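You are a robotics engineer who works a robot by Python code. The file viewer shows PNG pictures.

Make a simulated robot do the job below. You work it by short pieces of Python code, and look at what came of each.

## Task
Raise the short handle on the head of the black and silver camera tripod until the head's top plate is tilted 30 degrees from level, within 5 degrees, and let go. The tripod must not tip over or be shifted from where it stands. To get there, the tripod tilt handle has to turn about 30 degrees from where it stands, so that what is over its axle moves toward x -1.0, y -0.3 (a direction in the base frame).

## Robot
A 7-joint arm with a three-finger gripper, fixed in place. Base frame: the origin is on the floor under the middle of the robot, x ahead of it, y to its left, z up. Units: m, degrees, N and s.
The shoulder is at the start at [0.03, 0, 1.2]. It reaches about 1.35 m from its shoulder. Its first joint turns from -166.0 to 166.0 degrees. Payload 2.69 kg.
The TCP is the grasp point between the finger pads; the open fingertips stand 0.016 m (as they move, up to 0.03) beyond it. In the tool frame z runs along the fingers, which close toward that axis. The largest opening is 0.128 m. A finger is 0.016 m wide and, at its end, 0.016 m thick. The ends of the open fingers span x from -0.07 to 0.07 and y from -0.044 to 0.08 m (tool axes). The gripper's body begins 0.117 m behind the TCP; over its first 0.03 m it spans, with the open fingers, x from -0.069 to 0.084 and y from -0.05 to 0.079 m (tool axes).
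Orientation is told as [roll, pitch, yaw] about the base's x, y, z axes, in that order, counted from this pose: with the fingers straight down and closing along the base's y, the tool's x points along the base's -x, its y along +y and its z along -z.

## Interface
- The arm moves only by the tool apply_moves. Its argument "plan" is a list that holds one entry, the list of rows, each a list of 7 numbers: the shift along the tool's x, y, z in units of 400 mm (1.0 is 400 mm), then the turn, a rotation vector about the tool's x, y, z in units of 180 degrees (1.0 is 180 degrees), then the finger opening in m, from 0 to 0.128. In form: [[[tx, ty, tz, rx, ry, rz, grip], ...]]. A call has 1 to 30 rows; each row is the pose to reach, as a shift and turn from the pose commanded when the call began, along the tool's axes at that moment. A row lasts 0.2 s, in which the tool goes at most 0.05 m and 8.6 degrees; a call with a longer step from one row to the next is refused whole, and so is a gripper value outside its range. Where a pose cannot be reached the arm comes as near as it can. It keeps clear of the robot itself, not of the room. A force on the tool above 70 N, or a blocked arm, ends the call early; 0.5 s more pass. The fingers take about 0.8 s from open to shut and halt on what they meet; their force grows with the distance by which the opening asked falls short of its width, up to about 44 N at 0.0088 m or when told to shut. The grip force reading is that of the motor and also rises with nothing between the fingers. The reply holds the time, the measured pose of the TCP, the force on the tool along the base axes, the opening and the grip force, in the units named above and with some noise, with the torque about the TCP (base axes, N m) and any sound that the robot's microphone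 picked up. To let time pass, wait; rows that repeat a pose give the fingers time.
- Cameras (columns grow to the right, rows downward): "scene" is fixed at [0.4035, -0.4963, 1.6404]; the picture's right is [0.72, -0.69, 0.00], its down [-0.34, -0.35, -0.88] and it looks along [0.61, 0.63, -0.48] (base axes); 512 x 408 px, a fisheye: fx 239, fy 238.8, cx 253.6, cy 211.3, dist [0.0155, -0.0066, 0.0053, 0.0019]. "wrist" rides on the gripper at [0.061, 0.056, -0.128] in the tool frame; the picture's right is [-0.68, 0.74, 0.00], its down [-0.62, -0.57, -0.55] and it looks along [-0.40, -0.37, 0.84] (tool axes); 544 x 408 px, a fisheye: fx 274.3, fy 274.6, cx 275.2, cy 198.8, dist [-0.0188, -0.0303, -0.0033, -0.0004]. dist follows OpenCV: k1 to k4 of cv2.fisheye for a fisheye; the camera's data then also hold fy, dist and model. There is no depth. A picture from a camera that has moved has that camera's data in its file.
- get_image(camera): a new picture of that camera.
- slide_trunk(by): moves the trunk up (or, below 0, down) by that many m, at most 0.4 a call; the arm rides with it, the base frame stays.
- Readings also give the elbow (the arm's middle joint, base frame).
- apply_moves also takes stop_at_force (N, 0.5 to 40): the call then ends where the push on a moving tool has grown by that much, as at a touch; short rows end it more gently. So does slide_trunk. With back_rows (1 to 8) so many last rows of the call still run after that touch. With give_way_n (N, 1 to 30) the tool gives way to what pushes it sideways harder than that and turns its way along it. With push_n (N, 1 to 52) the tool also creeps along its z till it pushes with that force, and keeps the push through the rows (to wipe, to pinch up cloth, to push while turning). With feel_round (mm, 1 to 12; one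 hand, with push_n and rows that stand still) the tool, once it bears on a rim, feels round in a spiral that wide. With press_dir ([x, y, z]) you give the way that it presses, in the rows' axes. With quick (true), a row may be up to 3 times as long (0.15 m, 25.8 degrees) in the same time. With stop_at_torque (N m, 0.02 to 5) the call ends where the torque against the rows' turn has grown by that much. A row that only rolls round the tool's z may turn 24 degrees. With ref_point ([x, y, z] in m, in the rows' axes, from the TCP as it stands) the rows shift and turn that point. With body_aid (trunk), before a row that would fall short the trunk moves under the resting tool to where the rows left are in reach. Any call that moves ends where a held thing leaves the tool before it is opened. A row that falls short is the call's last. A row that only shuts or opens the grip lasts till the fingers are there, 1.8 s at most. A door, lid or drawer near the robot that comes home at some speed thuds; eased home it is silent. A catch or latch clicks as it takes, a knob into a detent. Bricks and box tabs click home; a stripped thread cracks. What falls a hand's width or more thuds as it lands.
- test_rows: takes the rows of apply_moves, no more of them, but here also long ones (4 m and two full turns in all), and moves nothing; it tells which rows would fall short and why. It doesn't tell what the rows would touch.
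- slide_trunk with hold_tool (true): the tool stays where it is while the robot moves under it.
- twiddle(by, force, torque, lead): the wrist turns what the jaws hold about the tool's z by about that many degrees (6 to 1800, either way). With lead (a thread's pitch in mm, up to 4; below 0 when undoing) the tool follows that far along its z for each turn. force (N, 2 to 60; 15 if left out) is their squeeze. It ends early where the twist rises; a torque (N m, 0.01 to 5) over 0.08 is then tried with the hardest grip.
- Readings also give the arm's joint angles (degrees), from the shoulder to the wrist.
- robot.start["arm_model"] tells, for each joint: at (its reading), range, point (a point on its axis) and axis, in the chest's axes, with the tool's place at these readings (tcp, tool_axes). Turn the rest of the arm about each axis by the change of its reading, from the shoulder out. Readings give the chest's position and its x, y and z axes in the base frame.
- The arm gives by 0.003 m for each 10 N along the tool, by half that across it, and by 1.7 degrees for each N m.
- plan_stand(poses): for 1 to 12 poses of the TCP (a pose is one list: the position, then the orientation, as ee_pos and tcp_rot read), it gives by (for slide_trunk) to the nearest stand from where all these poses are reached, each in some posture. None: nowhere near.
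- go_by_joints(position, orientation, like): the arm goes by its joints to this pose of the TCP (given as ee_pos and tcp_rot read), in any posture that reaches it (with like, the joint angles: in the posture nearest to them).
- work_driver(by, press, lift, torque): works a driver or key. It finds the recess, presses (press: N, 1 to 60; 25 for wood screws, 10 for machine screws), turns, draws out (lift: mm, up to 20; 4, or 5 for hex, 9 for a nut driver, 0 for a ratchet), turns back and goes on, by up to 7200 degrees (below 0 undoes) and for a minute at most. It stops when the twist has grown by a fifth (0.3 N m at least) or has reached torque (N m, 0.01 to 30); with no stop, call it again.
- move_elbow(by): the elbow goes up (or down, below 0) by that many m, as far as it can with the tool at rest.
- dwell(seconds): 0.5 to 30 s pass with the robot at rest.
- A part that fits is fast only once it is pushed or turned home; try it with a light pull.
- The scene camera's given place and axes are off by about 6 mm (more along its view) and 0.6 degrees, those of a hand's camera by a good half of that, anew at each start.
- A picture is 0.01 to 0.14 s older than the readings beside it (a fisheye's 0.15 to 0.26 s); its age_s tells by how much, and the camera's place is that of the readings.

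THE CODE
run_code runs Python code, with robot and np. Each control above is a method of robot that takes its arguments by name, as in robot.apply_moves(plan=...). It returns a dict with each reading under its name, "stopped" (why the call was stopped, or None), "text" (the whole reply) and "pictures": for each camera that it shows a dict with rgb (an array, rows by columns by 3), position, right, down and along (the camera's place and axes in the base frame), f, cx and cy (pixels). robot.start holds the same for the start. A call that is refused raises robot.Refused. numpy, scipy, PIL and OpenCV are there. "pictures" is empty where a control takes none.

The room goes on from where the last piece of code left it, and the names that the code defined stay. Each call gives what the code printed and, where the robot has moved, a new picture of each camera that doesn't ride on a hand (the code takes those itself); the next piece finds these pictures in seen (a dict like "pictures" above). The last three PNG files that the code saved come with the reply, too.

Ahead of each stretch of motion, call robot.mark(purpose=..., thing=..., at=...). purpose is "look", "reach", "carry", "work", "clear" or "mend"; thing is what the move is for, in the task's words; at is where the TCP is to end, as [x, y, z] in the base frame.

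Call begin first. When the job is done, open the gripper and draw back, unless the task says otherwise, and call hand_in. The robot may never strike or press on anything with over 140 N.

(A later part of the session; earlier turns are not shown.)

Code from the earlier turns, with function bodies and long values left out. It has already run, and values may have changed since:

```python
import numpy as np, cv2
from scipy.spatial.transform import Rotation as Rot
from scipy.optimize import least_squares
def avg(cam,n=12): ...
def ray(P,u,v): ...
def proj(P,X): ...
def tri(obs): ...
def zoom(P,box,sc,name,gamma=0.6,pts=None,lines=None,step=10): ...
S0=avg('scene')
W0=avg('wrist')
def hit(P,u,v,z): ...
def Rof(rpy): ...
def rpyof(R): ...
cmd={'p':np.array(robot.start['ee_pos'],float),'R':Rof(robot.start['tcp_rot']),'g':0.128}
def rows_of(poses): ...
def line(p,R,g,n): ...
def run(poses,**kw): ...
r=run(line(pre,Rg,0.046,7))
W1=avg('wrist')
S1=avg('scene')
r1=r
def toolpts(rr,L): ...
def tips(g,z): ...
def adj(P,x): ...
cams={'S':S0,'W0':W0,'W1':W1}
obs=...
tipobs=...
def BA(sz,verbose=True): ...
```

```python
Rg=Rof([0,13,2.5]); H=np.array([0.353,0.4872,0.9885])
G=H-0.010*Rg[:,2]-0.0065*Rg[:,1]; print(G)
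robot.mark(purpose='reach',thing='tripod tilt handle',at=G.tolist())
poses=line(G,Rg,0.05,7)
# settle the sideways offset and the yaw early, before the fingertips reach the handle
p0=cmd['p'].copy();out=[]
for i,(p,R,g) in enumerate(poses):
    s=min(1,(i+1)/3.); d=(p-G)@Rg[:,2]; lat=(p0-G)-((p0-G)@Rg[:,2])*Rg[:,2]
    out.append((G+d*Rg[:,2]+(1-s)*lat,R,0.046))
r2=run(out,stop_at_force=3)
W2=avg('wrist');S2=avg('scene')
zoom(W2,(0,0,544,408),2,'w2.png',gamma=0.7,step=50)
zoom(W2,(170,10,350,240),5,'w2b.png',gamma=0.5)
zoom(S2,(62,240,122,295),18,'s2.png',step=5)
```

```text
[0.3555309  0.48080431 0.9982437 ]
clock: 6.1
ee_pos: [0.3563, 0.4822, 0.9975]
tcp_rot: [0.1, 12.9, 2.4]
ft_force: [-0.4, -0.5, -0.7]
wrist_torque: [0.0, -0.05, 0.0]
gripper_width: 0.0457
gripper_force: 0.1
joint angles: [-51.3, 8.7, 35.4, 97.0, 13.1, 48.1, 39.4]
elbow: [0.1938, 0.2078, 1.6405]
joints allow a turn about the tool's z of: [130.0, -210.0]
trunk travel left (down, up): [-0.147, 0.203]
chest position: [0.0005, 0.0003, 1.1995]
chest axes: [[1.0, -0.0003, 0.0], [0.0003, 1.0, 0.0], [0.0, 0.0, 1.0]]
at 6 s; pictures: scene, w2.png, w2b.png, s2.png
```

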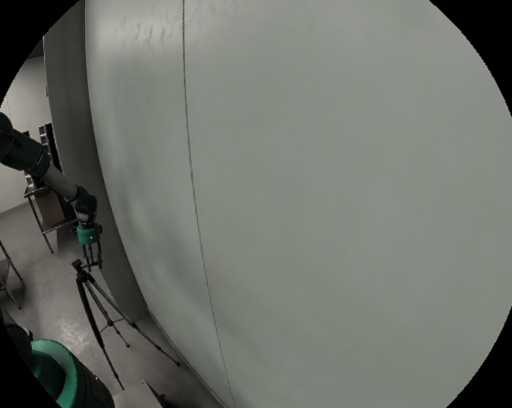

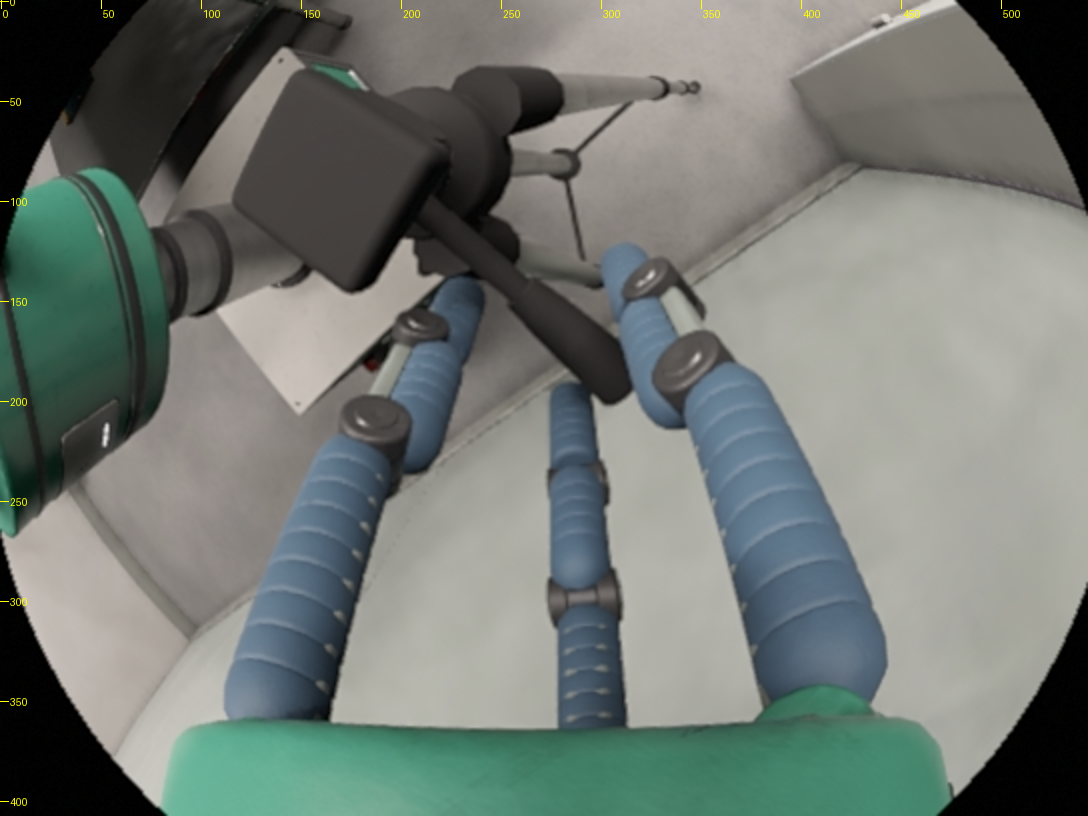

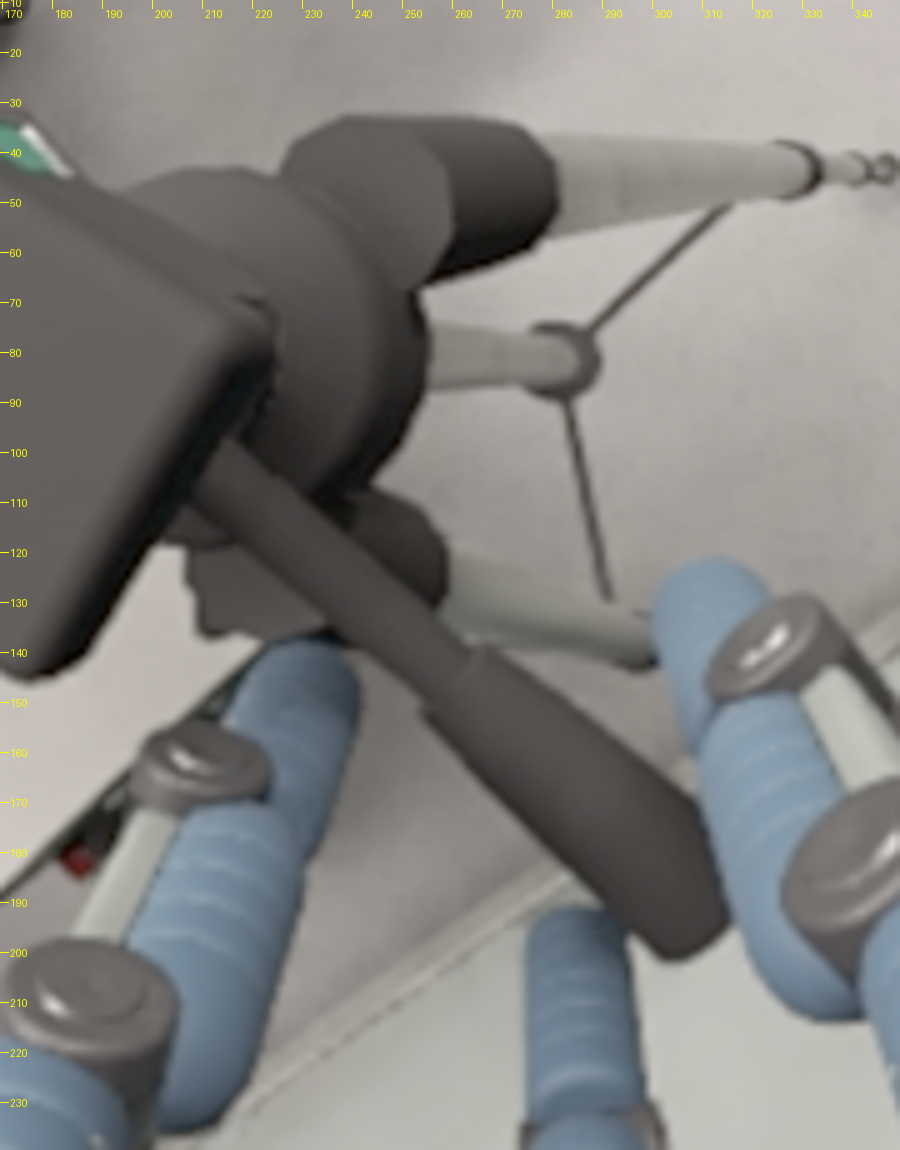

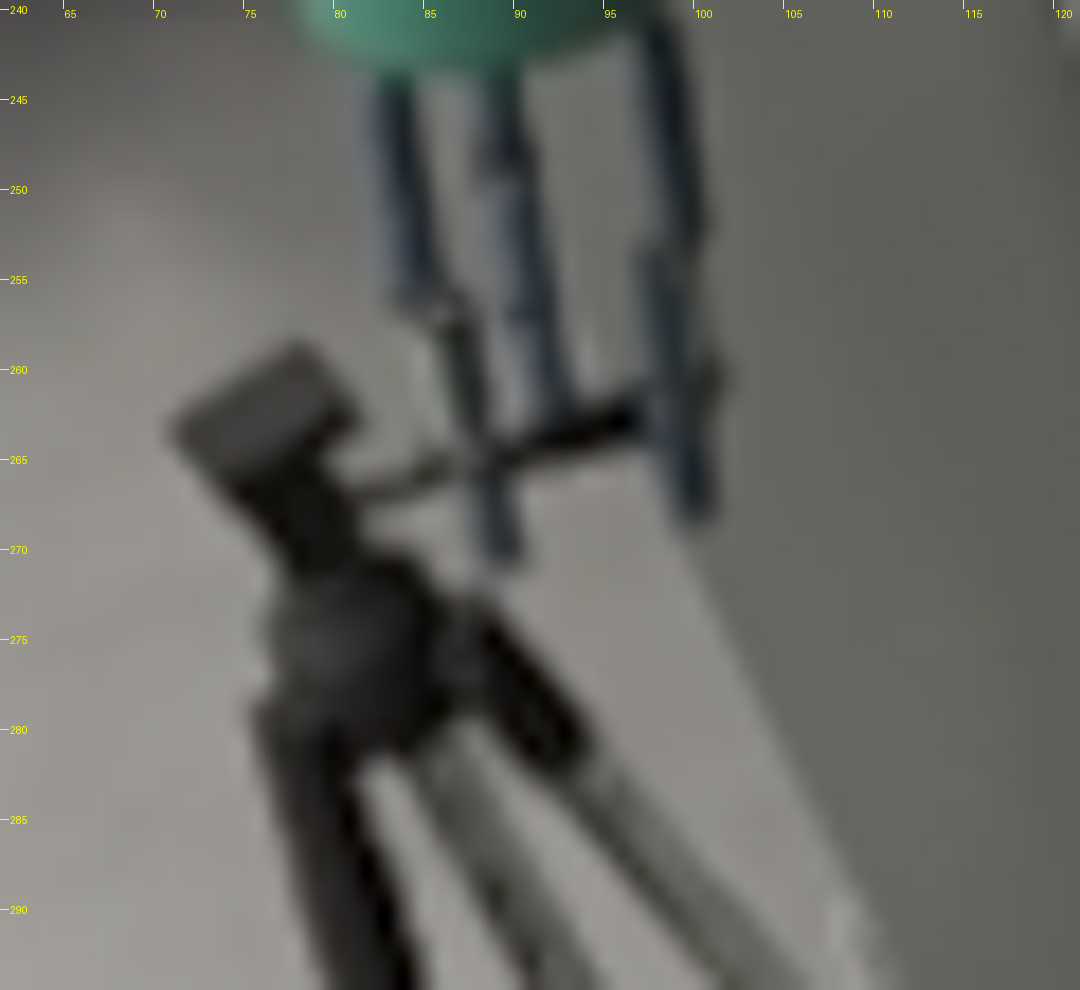

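```python
def zoom2(P,box,sc,name,lo,hi,**kw):
    Q=dict(P);Q['rgb']=np.clip((P['rgb']-lo)/(hi-lo),0,1)*255;zoom(Q,box,sc,name,gamma=1,**kw)
zoom2(W2,(105,25,260,155),7,'a.png',20,85)
zoom2(W1,(160,30,270,125),10,'b.png',20,85)
zoom2(S0,(66,254,102,286),28,'c.png',0,70,step=2)
```

```text
at 6 s; pictures: a.png, b.png, c.png
```

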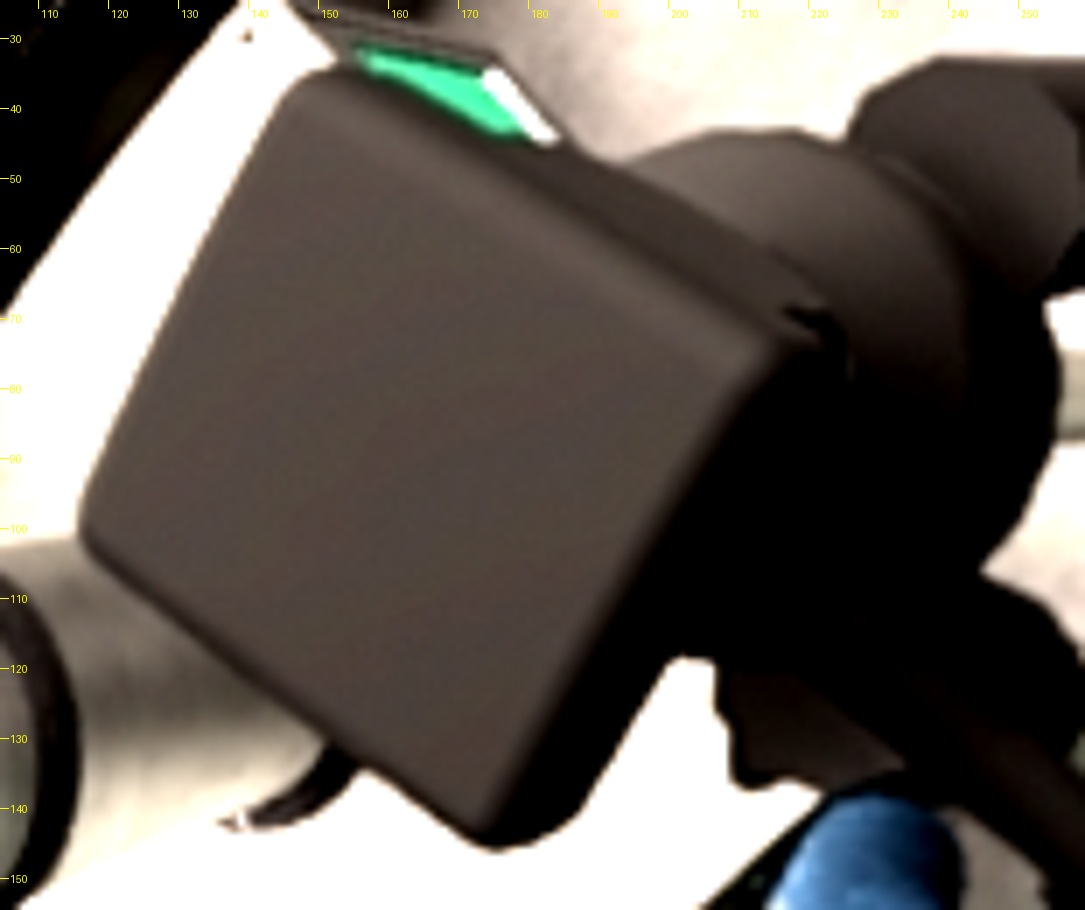

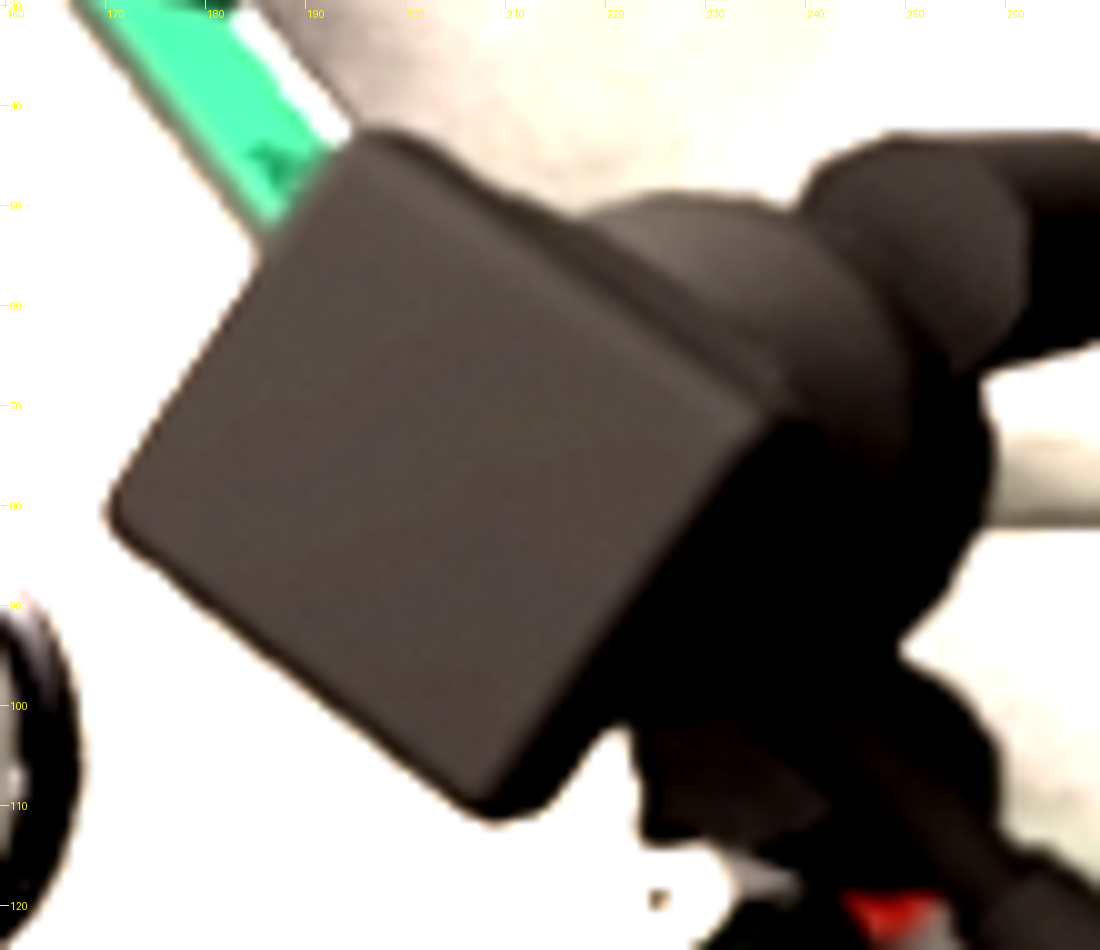

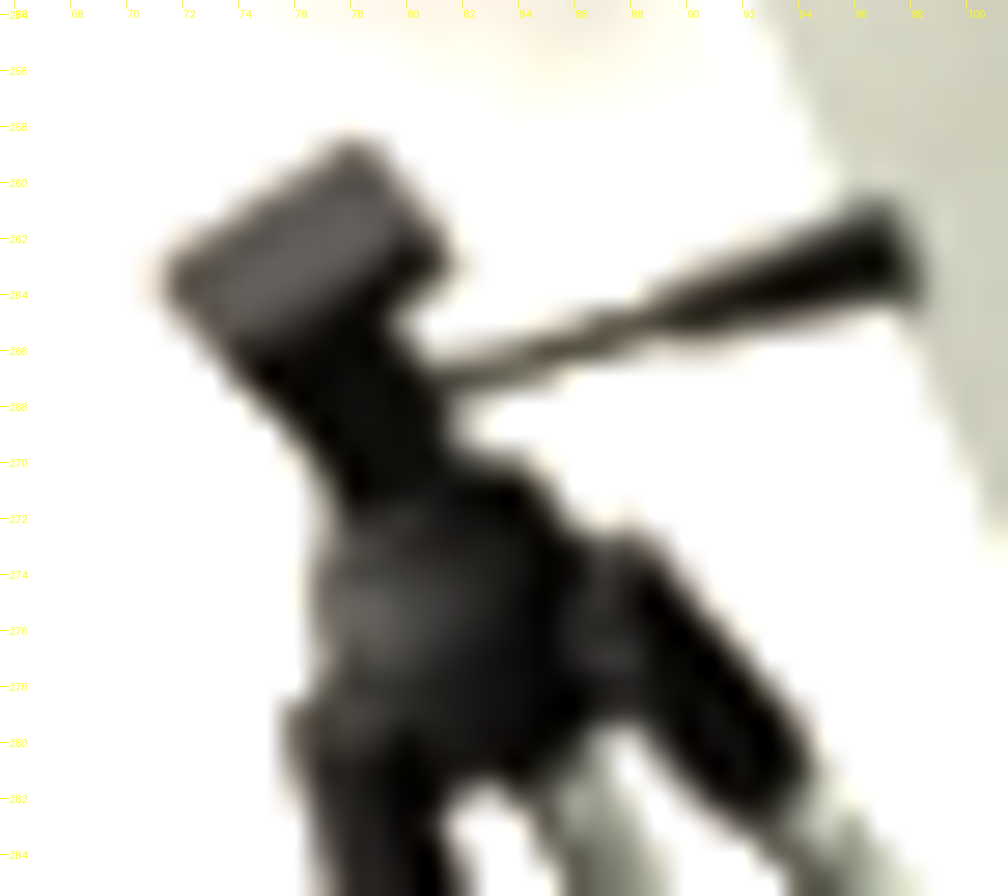

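```python
cams['W2']=W2
obs['A'].update(W2=(147,34),W1=(196,41.5),W0=(156,22.3)); obs['B'].update(W2=(213,74.5),W1=(236,70.7),W0=(187.8,37.2)); obs['C'].update(W2=(173,146),W1=(207.5,112)); obs['D'].update(W2=(114.3,101.3))
obs['gs']['W2']=(260.5,145.2); obs['hub']['W2']=(281.5,81.5); obs['foot1']['W2']=(346,43); obs['screw2']['W2']=(139.9,29.7); obs['corner']['W2']=(431,83)
obs['screw3']={'W1':(150.5,184.3),'W2':(148.5,201.7)}
tipobs+= [('S',r2,1,[(92.4,263.6),(89.1,269.7),(100.0,267.0)])]
for sz in (0.002,0.03):
    xb,cs,PT=BA(sz)
    R2=Rof(r2['tcp_rot']);p2=np.array(r2['ee_pos'])
    for k in ('gs','end'): print(k,'tool',(R2.T@(PT[k]-p2)).round(4))
    print('end in W2',proj(cs['W2'],PT['end']))
    u=PT['B']-PT['A']+PT['C']-PT['D'];v=PT['A']-PT['D']+PT['B']-PT['C']
    print('plate yaw',np.degrees(np.arctan2(u[1],u[0])),np.degrees(np.arctan2(-v[0],v[1])),'tilt',np.degrees(np.arcsin(u[2]/np.linalg.norm(u))),np.degrees(np.arcsin(v[2]/np.linalg.norm(v))))
    c=np.mean([PT[k] for k in 'ABCD'],0);print('centre',c)
    h=PT['end']-PT['gs'];h/=np.linalg.norm(h);print('h',h,'rod at column',PT['gs']+h*(c[0]-PT['gs'][0])/h[0])
    print([ (dz,proj(cs['S'],c-[0,0,dz]).round(1)) for dz in (0,.01,.02,.03,.04,.05,.06,.07)])
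    d=np.linalg.norm(PT['gs']-cs['W2']['position']);print('dia gs',d*np.arccos(ray(W2,253.7,151.5)@ray(W2,267.3,138.8)))
    d=np.linalg.norm(PT['end']-cs['W1']['position']);print('dia end',d*np.arccos(ray(W1,286.3,159.3)@ray(W1,300,146.5)))
```

```text
cost 38.688252204777726 S [ 0.0012 -0.0001  0.0028] [-0.52  0.2  -0.08] W [ 0.      0.0089 -0.0023] [-0.49  0.05 -0.23] tip [ 0.0019  0.0022 -0.0014 -0.0009]
A [0.2591 0.493  1.0359] [0.001  0.0006 0.0016]
B [0.2982 0.5033 1.0372] [0.0008 0.0005 0.0019]
C [0.3072 0.4652 1.0314] [0.0006 0.0012 0.0025]
D [0.2677 0.4565 1.0346] [0.001  0.0011 0.0021]
end [0.3781 0.4893 0.9832] [0.0006 0.0006 0.0022]
gs [0.3345 0.4853 0.9928] [0.0005 0.0006 0.002 ]
hub [0.2797 0.4799 0.6054] [0.0016 0.0014 0.004 ]
foot1 [0.2573 0.7323 0.0186] [0.0033 0.0045 0.0119]
foot2 [0.5085 0.3666 0.0216] [0.0033 0.0035 0.0101]
screw [0.251  0.2188 0.3274] [0.0025 0.0025 0.0057]
screw2 [-0.276   0.2006  0.2783] [0.0339 0.019  0.0514]
red [0.2862 0.2057 0.0526] [0.0034 0.0033 0.009 ]
corner [0.5658 0.9189 0.0979] [0.0036 0.0065 0.0129]
clamp [0.3915 0.4256 0.5607] [0.0016 0.0017 0.0043]
screw3 [ 0.252  -0.2179  0.3272] [0.0062 0.049  0.0556]
gs tool [0.0201 0.004  0.0094]
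end tool [-0.0247  0.0062  0.0091]
end in W2 [312.06674608 193.00461451]
plate yaw 13.624248879805362 13.294734173132326 tilt -1.3308056472562237 5.297089223425312
centre [0.2830587  0.47951361 1.03478067]
h [ 0.97256789  0.08986569 -0.21455967] rod at column [0.2830587 0.4805173 1.0041356]
[(0, array([ 76.1, 262.8])), (0.01, array([ 77. , 264.5])), (0.02, array([ 77.9, 266.3])), (0.03, array([ 78.7, 268. ])), (0.04, array([ 79.6, 269.7])), (0.05, array([ 80.5, 271.3])), (0.06, array([ 81.3, 273. ])), (0.07, array([ 82.2, 274.6]))]
dia gs 0.010518163346948451
dia end 0.017172505553469903
cost 34.682498039667905 S [0.0029 0.002  0.0027] [-0.78  0.22  0.03] W [0.0006 0.0064 0.0009] [-0.36 -0.13 -0.33] tip [ 0.0076  0.008  -0.0007 -0.0007]
A [0.2573 0.4932 1.0314] [0.0012 0.0006 0.0023]
B [0.2965 0.5034 1.032 ] [0.001  0.0005 0.0027]
C [0.3058 0.4654 1.0271] [0.0008 0.0012 0.0029]
D [0.2662 0.4567 1.0306] [0.0011 0.0011 0.0025]
end [0.3768 0.4892 0.9773] [0.0008 0.0006 0.003 ]
gs [0.333  0.4852 0.9874] [0.0007 0.0006 0.0028]
hub [0.2763 0.4794 0.5984] [0.002  0.0014 0.0048]
foot1 [0.2514 0.7325 0.0078] [0.0039 0.0045 0.0126]
foot2 [0.5035 0.3648 0.0108] [0.0038 0.0035 0.0109]
screw [0.2462 0.2168 0.3201] [0.003  0.0026 0.0063]
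screw2 [-0.2804  0.2002  0.2775] [0.0341 0.019  0.0512]
red [0.2802 0.2033 0.0436] [0.004  0.0034 0.0096]
corner [0.5622 0.9205 0.085 ] [0.0038 0.0066 0.0138]
clamp [0.3884 0.4248 0.5532] [0.002  0.0017 0.005 ]
screw3 [ 0.2475 -0.2195  0.3233] [0.0066 0.0492 0.0556]
gs tool [0.0203 0.0039 0.0151]
end tool [-0.0247  0.0061  0.0151]
end in W2 [311.69385354 192.56822315]
plate yaw 13.496124525656054 13.717008816527223 tilt -2.0516524009928587 4.207066342408831
centre [0.28143869 0.47966368 1.03026767]
h [ 0.97063817  0.08834291 -0.22373436] rod at column [0.28143869 0.48050732 0.9992431 ]
[(0, array([ 76. , 262.7])), (0.01, array([ 76.9, 264.4])), (0.02, array([ 77.8, 266.1])), (0.03, array([ 78.6, 267.8])), (0.04, array([ 79.5, 269.5])), (0.05, array([ 80.4, 271.2])), (0.06, array([ 81.2, 272.8])), (0.07, array([ 82.1, 274.4]))]
dia gs 0.010622479769920704
dia end 0.01729984359795096
at 6 s; pictures: none, as the robot has not moved
```

```python
xb,cs,PT=BA(0.004,False)
robot.mark(purpose='reach',thing='tripod tilt handle',at=G.tolist())
r3=run([(G,Rg,g) for g in (0.030,0.020)])
W3=avg('wrist');S3=avg('scene')
zoom(W3,(0,0,544,408),2,'w3.png',gamma=0.7,step=50,pts=[obs[k]['W2'] for k in obs if 'W2' in obs[k]])
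zoom(S3,(62,240,122,295),18,'s3.png',step=5)
```

```text
clock: 7.6
ee_pos: [0.3564, 0.4819, 0.9977]
tcp_rot: [0.1, 12.8, 2.6]
ft_force: [0.3, -1.7, 0.1]
mean force: [-0.12, -0.62, 0.16]
wrist_torque: [-0.03, -0.05, 0.18]
gripper_width: 0.0255
gripper_force: 22.6
joint angles: [-51.4, 8.6, 35.4, 97.1, 13.0, 48.1, 39.3]
elbow: [0.1966, 0.206, 1.6383]
joints allow a turn about the tool's z of: [130.0, -210.0]
trunk travel left (down, up): [-0.147, 0.203]
chest position: [0.0006, 0.0004, 1.1995]
chest axes: [[1.0, -0.0003, -0.0001], [0.0003, 1.0, 0.0], [0.0001, 0.0, 1.0]]
at 8 s; pictures: scene, w3.png, s3.png
```

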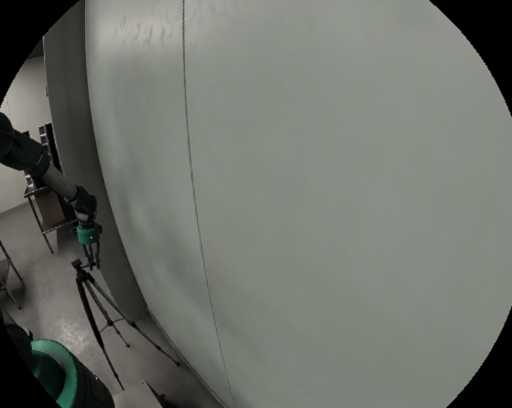

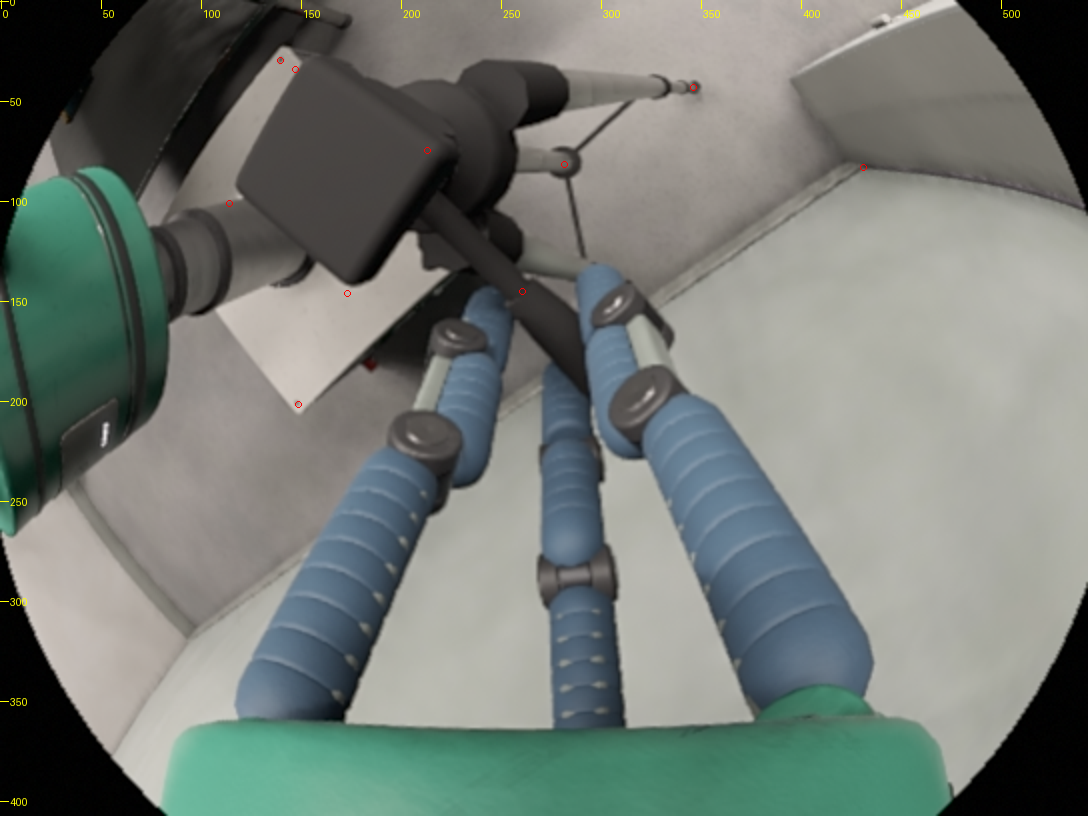

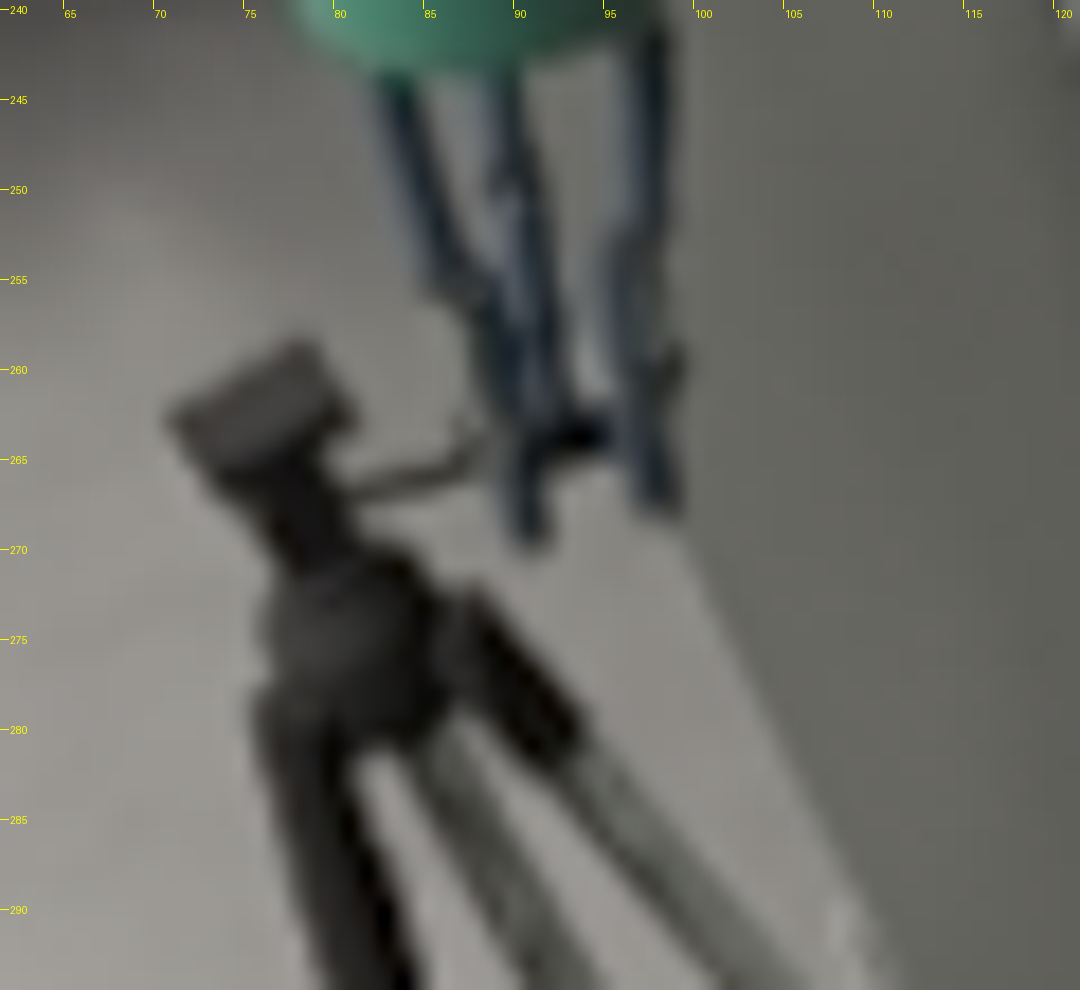

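```python
def gray(P): return cv2.GaussianBlur(P['rgb'].mean(2).astype(np.float32),(0,0),0.7)
def track(Pa,Pb,pts,w=21):
    a=np.clip(gray(Pa),0,255).astype(np.uint8);b=np.clip(gray(Pb),0,255).astype(np.uint8)
    q,st,er=cv2.calcOpticalFlowPyrLK(a,b,np.float32(pts).reshape(-1,1,2),None,winSize=(w,w),maxLevel=1)
    return q.reshape(-1,2)
ov=dict(W3);ov['rgb']=np.stack([gray(W2),gray(W3),gray(W3)],-1)
zoom(ov,(105,15,360,215),4,'a.png',gamma=0.6)
zoom2(W3,(105,15,290,165),6,'b.png',15,110)
ov=dict(S3);ov['rgb']=np.stack([gray(S0),gray(S3),gray(S3)],-1)
zoom(ov,(62,250,190,395),7,'c.png',gamma=0.6)
print(track(S0,S3,[(127.6,345.3),(177.9,363.7),(116,376)],9))
```

```text
[[127.60041  345.33322 ]
 [177.85858  363.66272 ]
 [115.813255 375.78726 ]]
at 8 s; pictures: a.png, b.png, c.png
```

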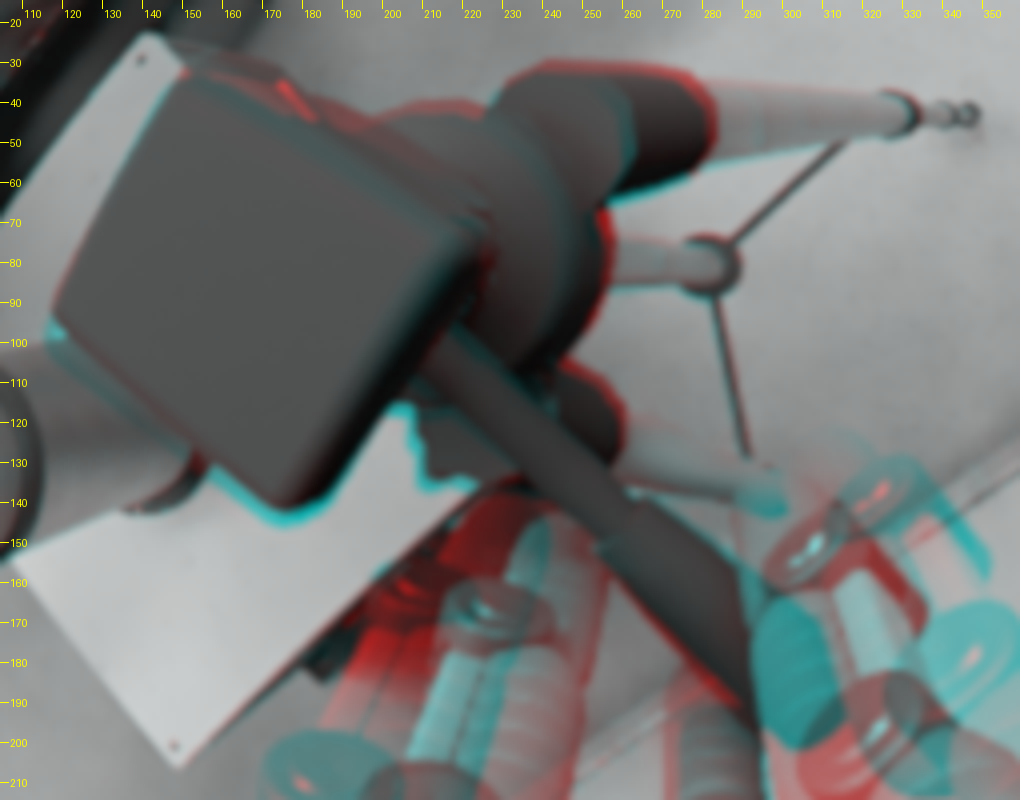

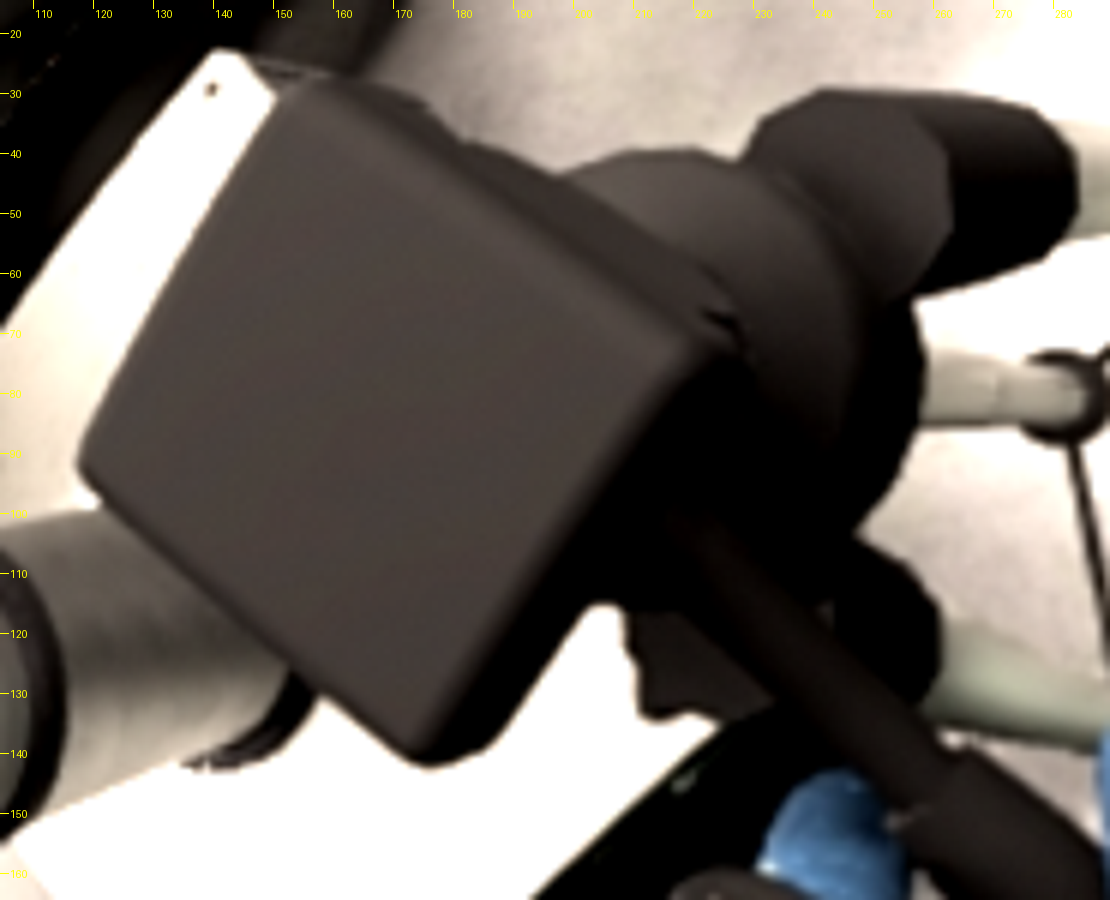

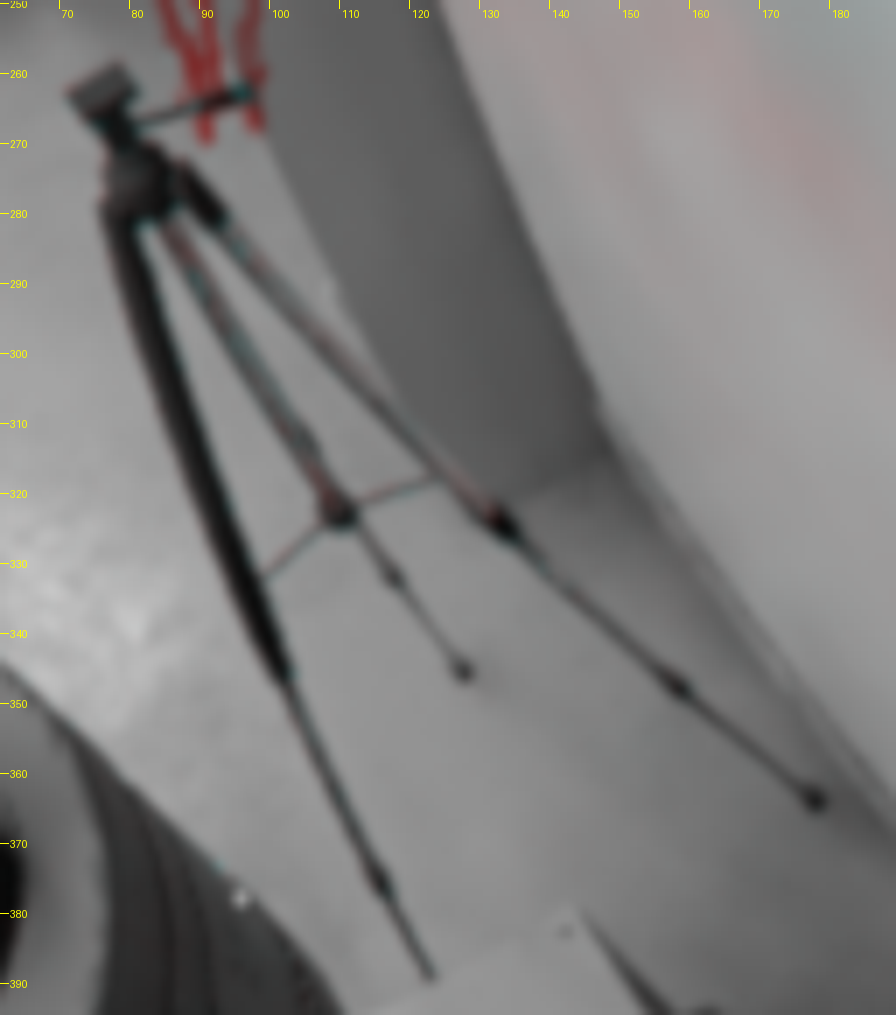

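```python
def cw(P): return adj(P,xb[6:12])
def edge_yaw(P,a,b,z=1.031):
    d=hit(cw(P),*b,z)-hit(cw(P),*a,z);return np.degrees(np.arctan2(d[1],d[0]))
print(edge_yaw(W2,(117,94),(144,39.5))-90,edge_yaw(W2,(119,105),(170,144)),edge_yaw(W3,(119,86.5),(150,31.5))-90,edge_yaw(W3,(121,98),(170,140.3)))
Pv=np.array([0.2815,0.480,1.001])
off=np.array(r3['ee_pos'])-cmd['p']; print('off',off)
def axis(y): return np.array([np.sin(np.radians(y)),-np.cos(np.radians(y)),0])
def arc(deg,n,piv,ay,dyaw=0,shift=(0,0,0),g=0.020):
    out=[]
    for i in range(1,n+1):
        s=i/n; k=min(1,2*s)
        Q=Rot.from_rotvec(axis(ay)*np.radians(deg*s)).as_matrix()
        Z=Rot.from_euler('z',dyaw*k,degrees=True).as_matrix()
        out.append((piv+Q@(cmd['p']+k*np.array(shift)-piv),Q@Z@cmd['R'],g))
    return out
robot.mark(purpose='work',thing='tripod tilt handle',at=arc(30,1,Pv-off,13.5)[-1][0].tolist())
r4=run(arc(12,6,Pv-off,13.5,dyaw=2),stop_at_force=15)
W4=avg('wrist');S4=avg('scene')
zoom(W4,(0,0,544,408),2,'w4.png',gamma=0.7,step=50,pts=[proj(cw(W4),PT[k]) for k in ('hub','foot1','foot2','screw','corner')])
ov=dict(W3);ov['rgb']=np.stack([gray(W3),gray(W4),gray(W4)],-1)
zoom(ov,(105,0,360,215),4,'a.png',gamma=0.6)
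ov=dict(S3);ov['rgb']=np.stack([gray(S0),gray(S4),gray(S4)],-1)
zoom(ov,(62,240,190,395),7,'c.png',gamma=0.6)
```

```text
14.513756152132856 14.917462374656893 11.806420163939578 11.493441913420762
off [ 0.0008691   0.00109569 -0.0005437 ]
clock: 9.2
ee_pos: [0.3538, 0.4814, 1.0141]
tcp_rot: [1.8, 1.1, 4.7]
ft_force: [0.9, 0.4, -3.0]
wrist_torque: [0.11, -0.08, -0.13]
gripper_width: 0.0251
gripper_force: 21.8
joint angles: [-55.1, 2.7, 36.5, 101.9, 3.4, 38.3, 47.6]
elbow: [0.1589, 0.1817, 1.6595]
joints allow a turn about the tool's z of: [120.0, -220.0]
trunk travel left (down, up): [-0.147, 0.203]
chest position: [0.0005, 0.0005, 1.1995]
chest axes: [[1.0, -0.0003, 0.0], [0.0003, 1.0, -0.0002], [0.0, 0.0002, 1.0]]
at 9 s; pictures: scene, w4.png, a.png, c.png
```

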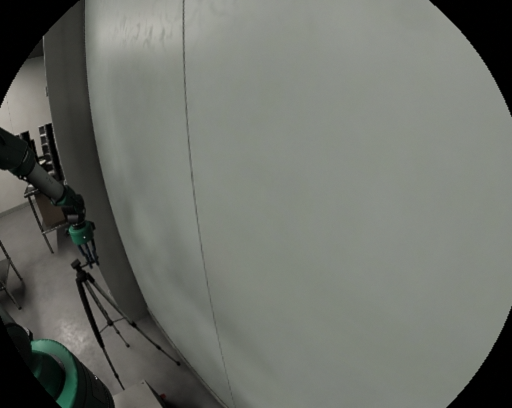

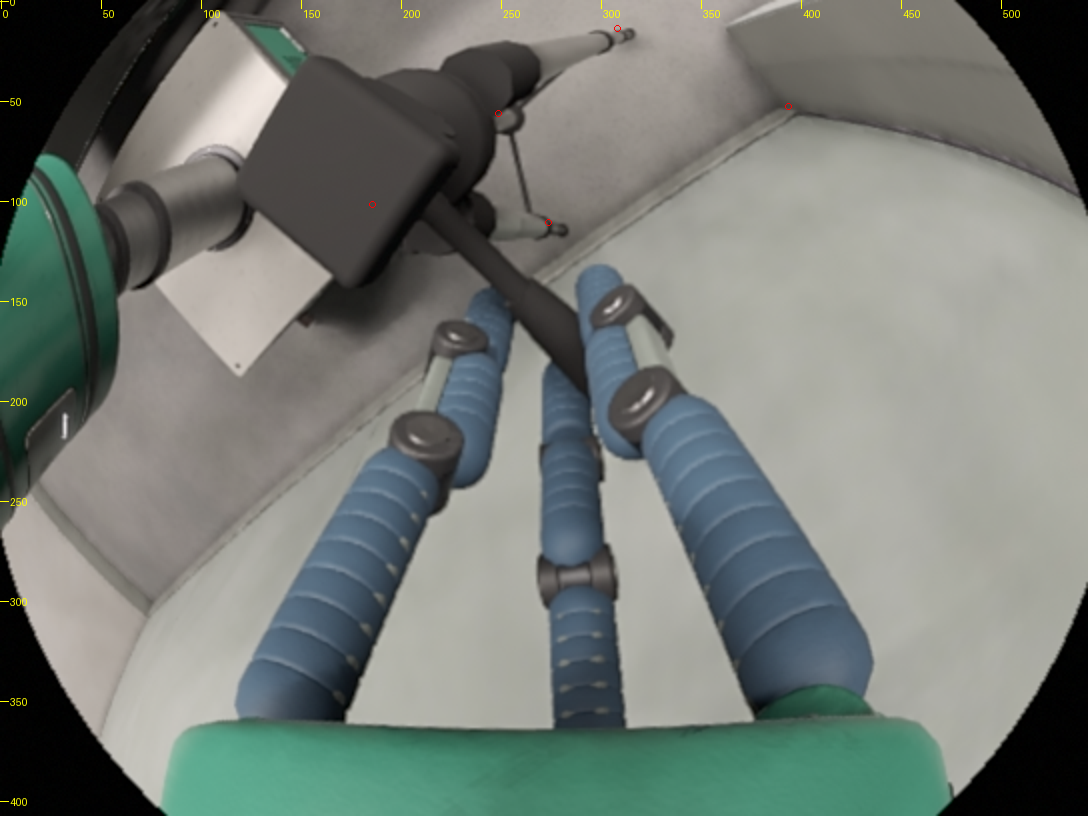

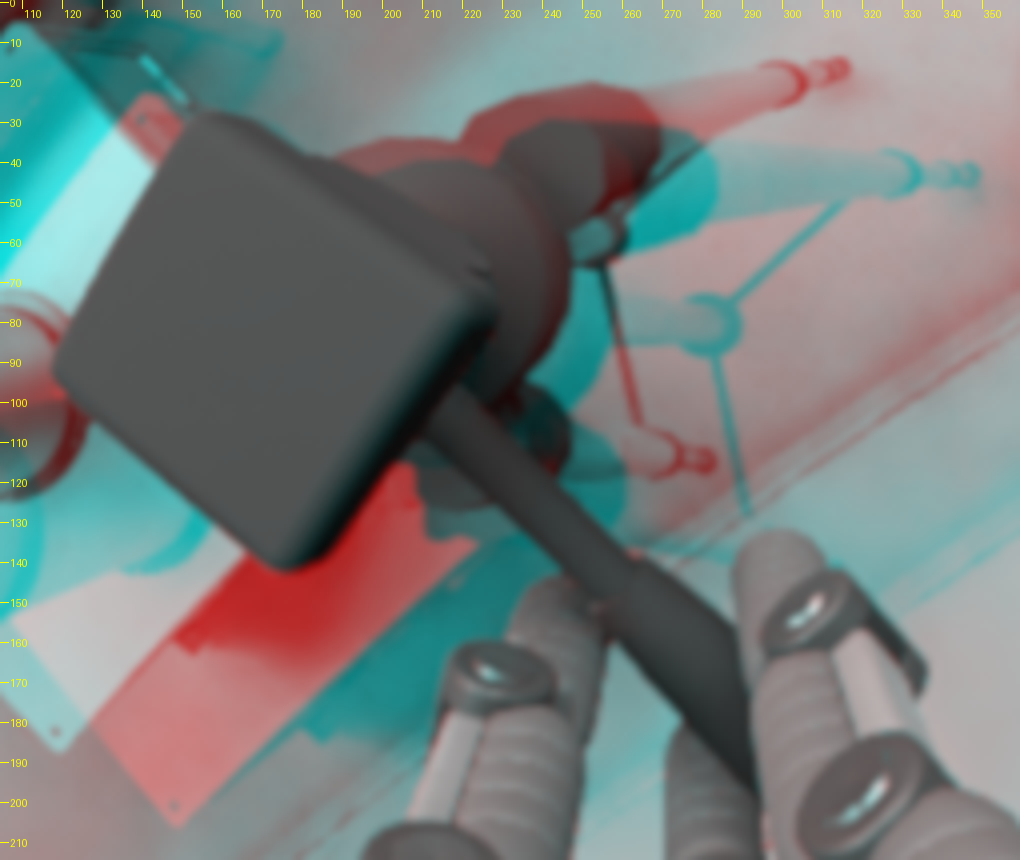

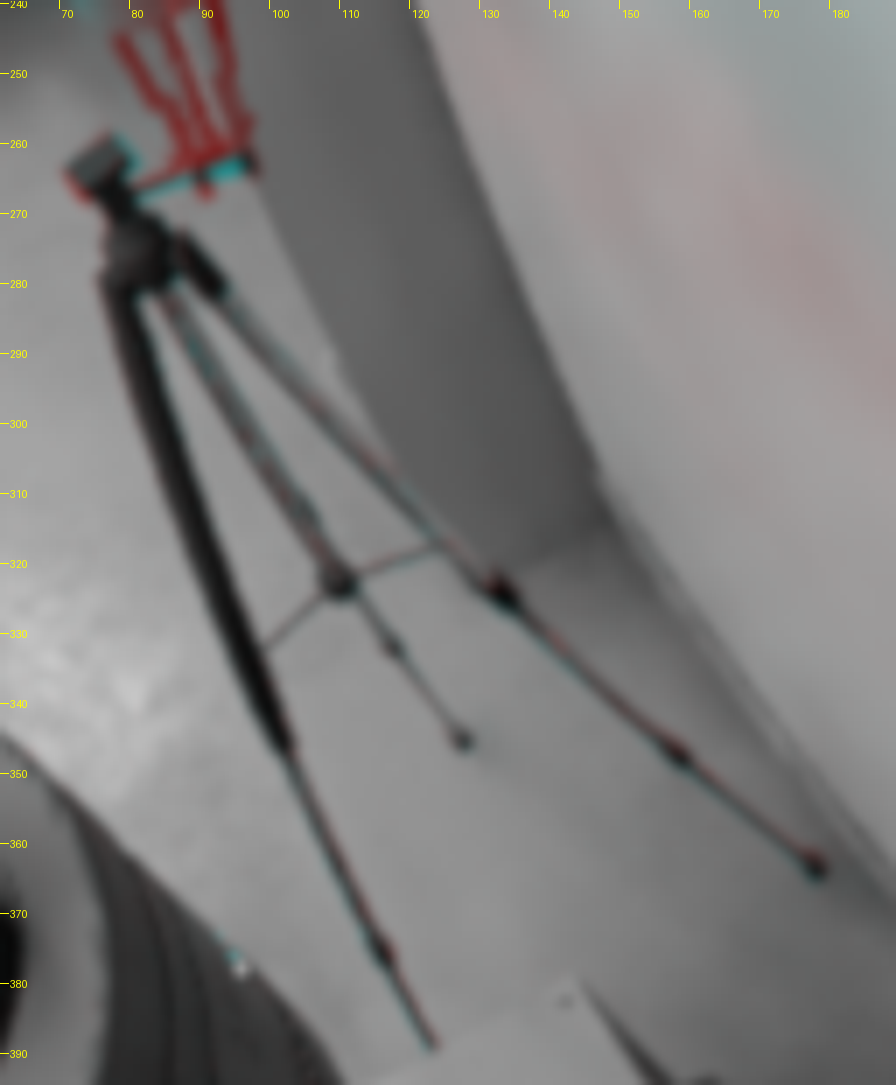

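```python
r4=robot.dwell(seconds=0.5);print(r4['text'])
W4=avg('wrist');S4=avg('scene')
sp=np.array([(127.6,345.3),(177.9,363.7),(116,376),(109.7,322.6),(84,278),(142.3,382.5)])
print((track(S0,S3,sp,11)-sp).round(2));print((track(S0,S4,sp,11)-sp).round(2))
# leg-top features, triangulated before the grasp
LT={'l1':[(W1,248.5,42.8),(W2,239,32.7)],'l2':[(W1,262,55),(W2,259.5,51.5)],'l3':[(W1,223.5,113.5),(W2,209.5,137)]}
LP={}
for k,o in LT.items():
    X,e=tri([(cw(P),u,v) for P,u,v in o]);print(k,X,e);LP[k]=hit(cw(W2),*o[1][1:],0.957)
zoom(W4,(170,0,340,140),7,'w4.png',gamma=0.5,pts=[proj(cw(W4),PT[k]) for k in ('hub','foot1','foot2','screw','corner')]+[proj(cw(W4),X) for X in LP.values()])
print(proj(cw(W4),PT['corner']),proj(cw(W4),PT['screw3']),proj(cw(W4),PT['screw2']))
zoom(W4,(0,0,544,408),2,'w4b.png',gamma=0.7,step=50,pts=[proj(cw(W4),PT[k]) for k in ('hub','foot1','foot2','screw2','screw3','corner')])
```

```text
clock: 9.7
ee_pos: [0.3542, 0.4817, 1.0141]
tcp_rot: [2.0, 1.1, 4.5]
ft_force: [1.4, 0.5, -2.6]
mean force: [1.44, 0.77, -2.5]
wrist_torque: [-0.06, -0.07, -0.09]
gripper_width: 0.0251
gripper_force: 21.6
joint angles: [-55.1, 2.7, 36.5, 101.8, 3.3, 38.3, 47.9]
elbow: [0.1589, 0.1817, 1.6595]
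trunk travel left (down, up): [-0.147, 0.203]
chest position: [0.0006, 0.0006, 1.1995]
chest axes: [[1.0, -0.0003, -0.0001], [0.0003, 1.0, -0.0002], [0.0001, 0.0002, 1.0]]
[[ 0.    0.03]
 [-0.04 -0.04]
 [-0.18 -0.21]
 [-0.19 -0.2 ]
 [-0.2  -0.26]
 [ 0.   -0.  ]]
[[-0.38 -0.15]
 [-0.02 -0.6 ]
 [ 0.26 -0.01]
 [-0.15 -0.1 ]
 [-0.39 -0.16]
 [-0.   -0.01]]
l1 [0.26167315 0.51353528 0.94715688] [array([ 0.2, -0.1]), array([-0.2,  0.1])]
l2 [0.26119155 0.5070674  0.85276156] [array([0.2, 0. ]), array([-0.3,  0. ])]
l3 [0.30814185 0.45280598 0.96468108] [array([0.4, 0.3]), array([-0.6, -0.4])]
[393.35517644  52.0144691 ] [113.46283328 180.12911218] [101.75800618   9.51779857]
at 10 s; pictures: scene, w4.png, w4b.png
```

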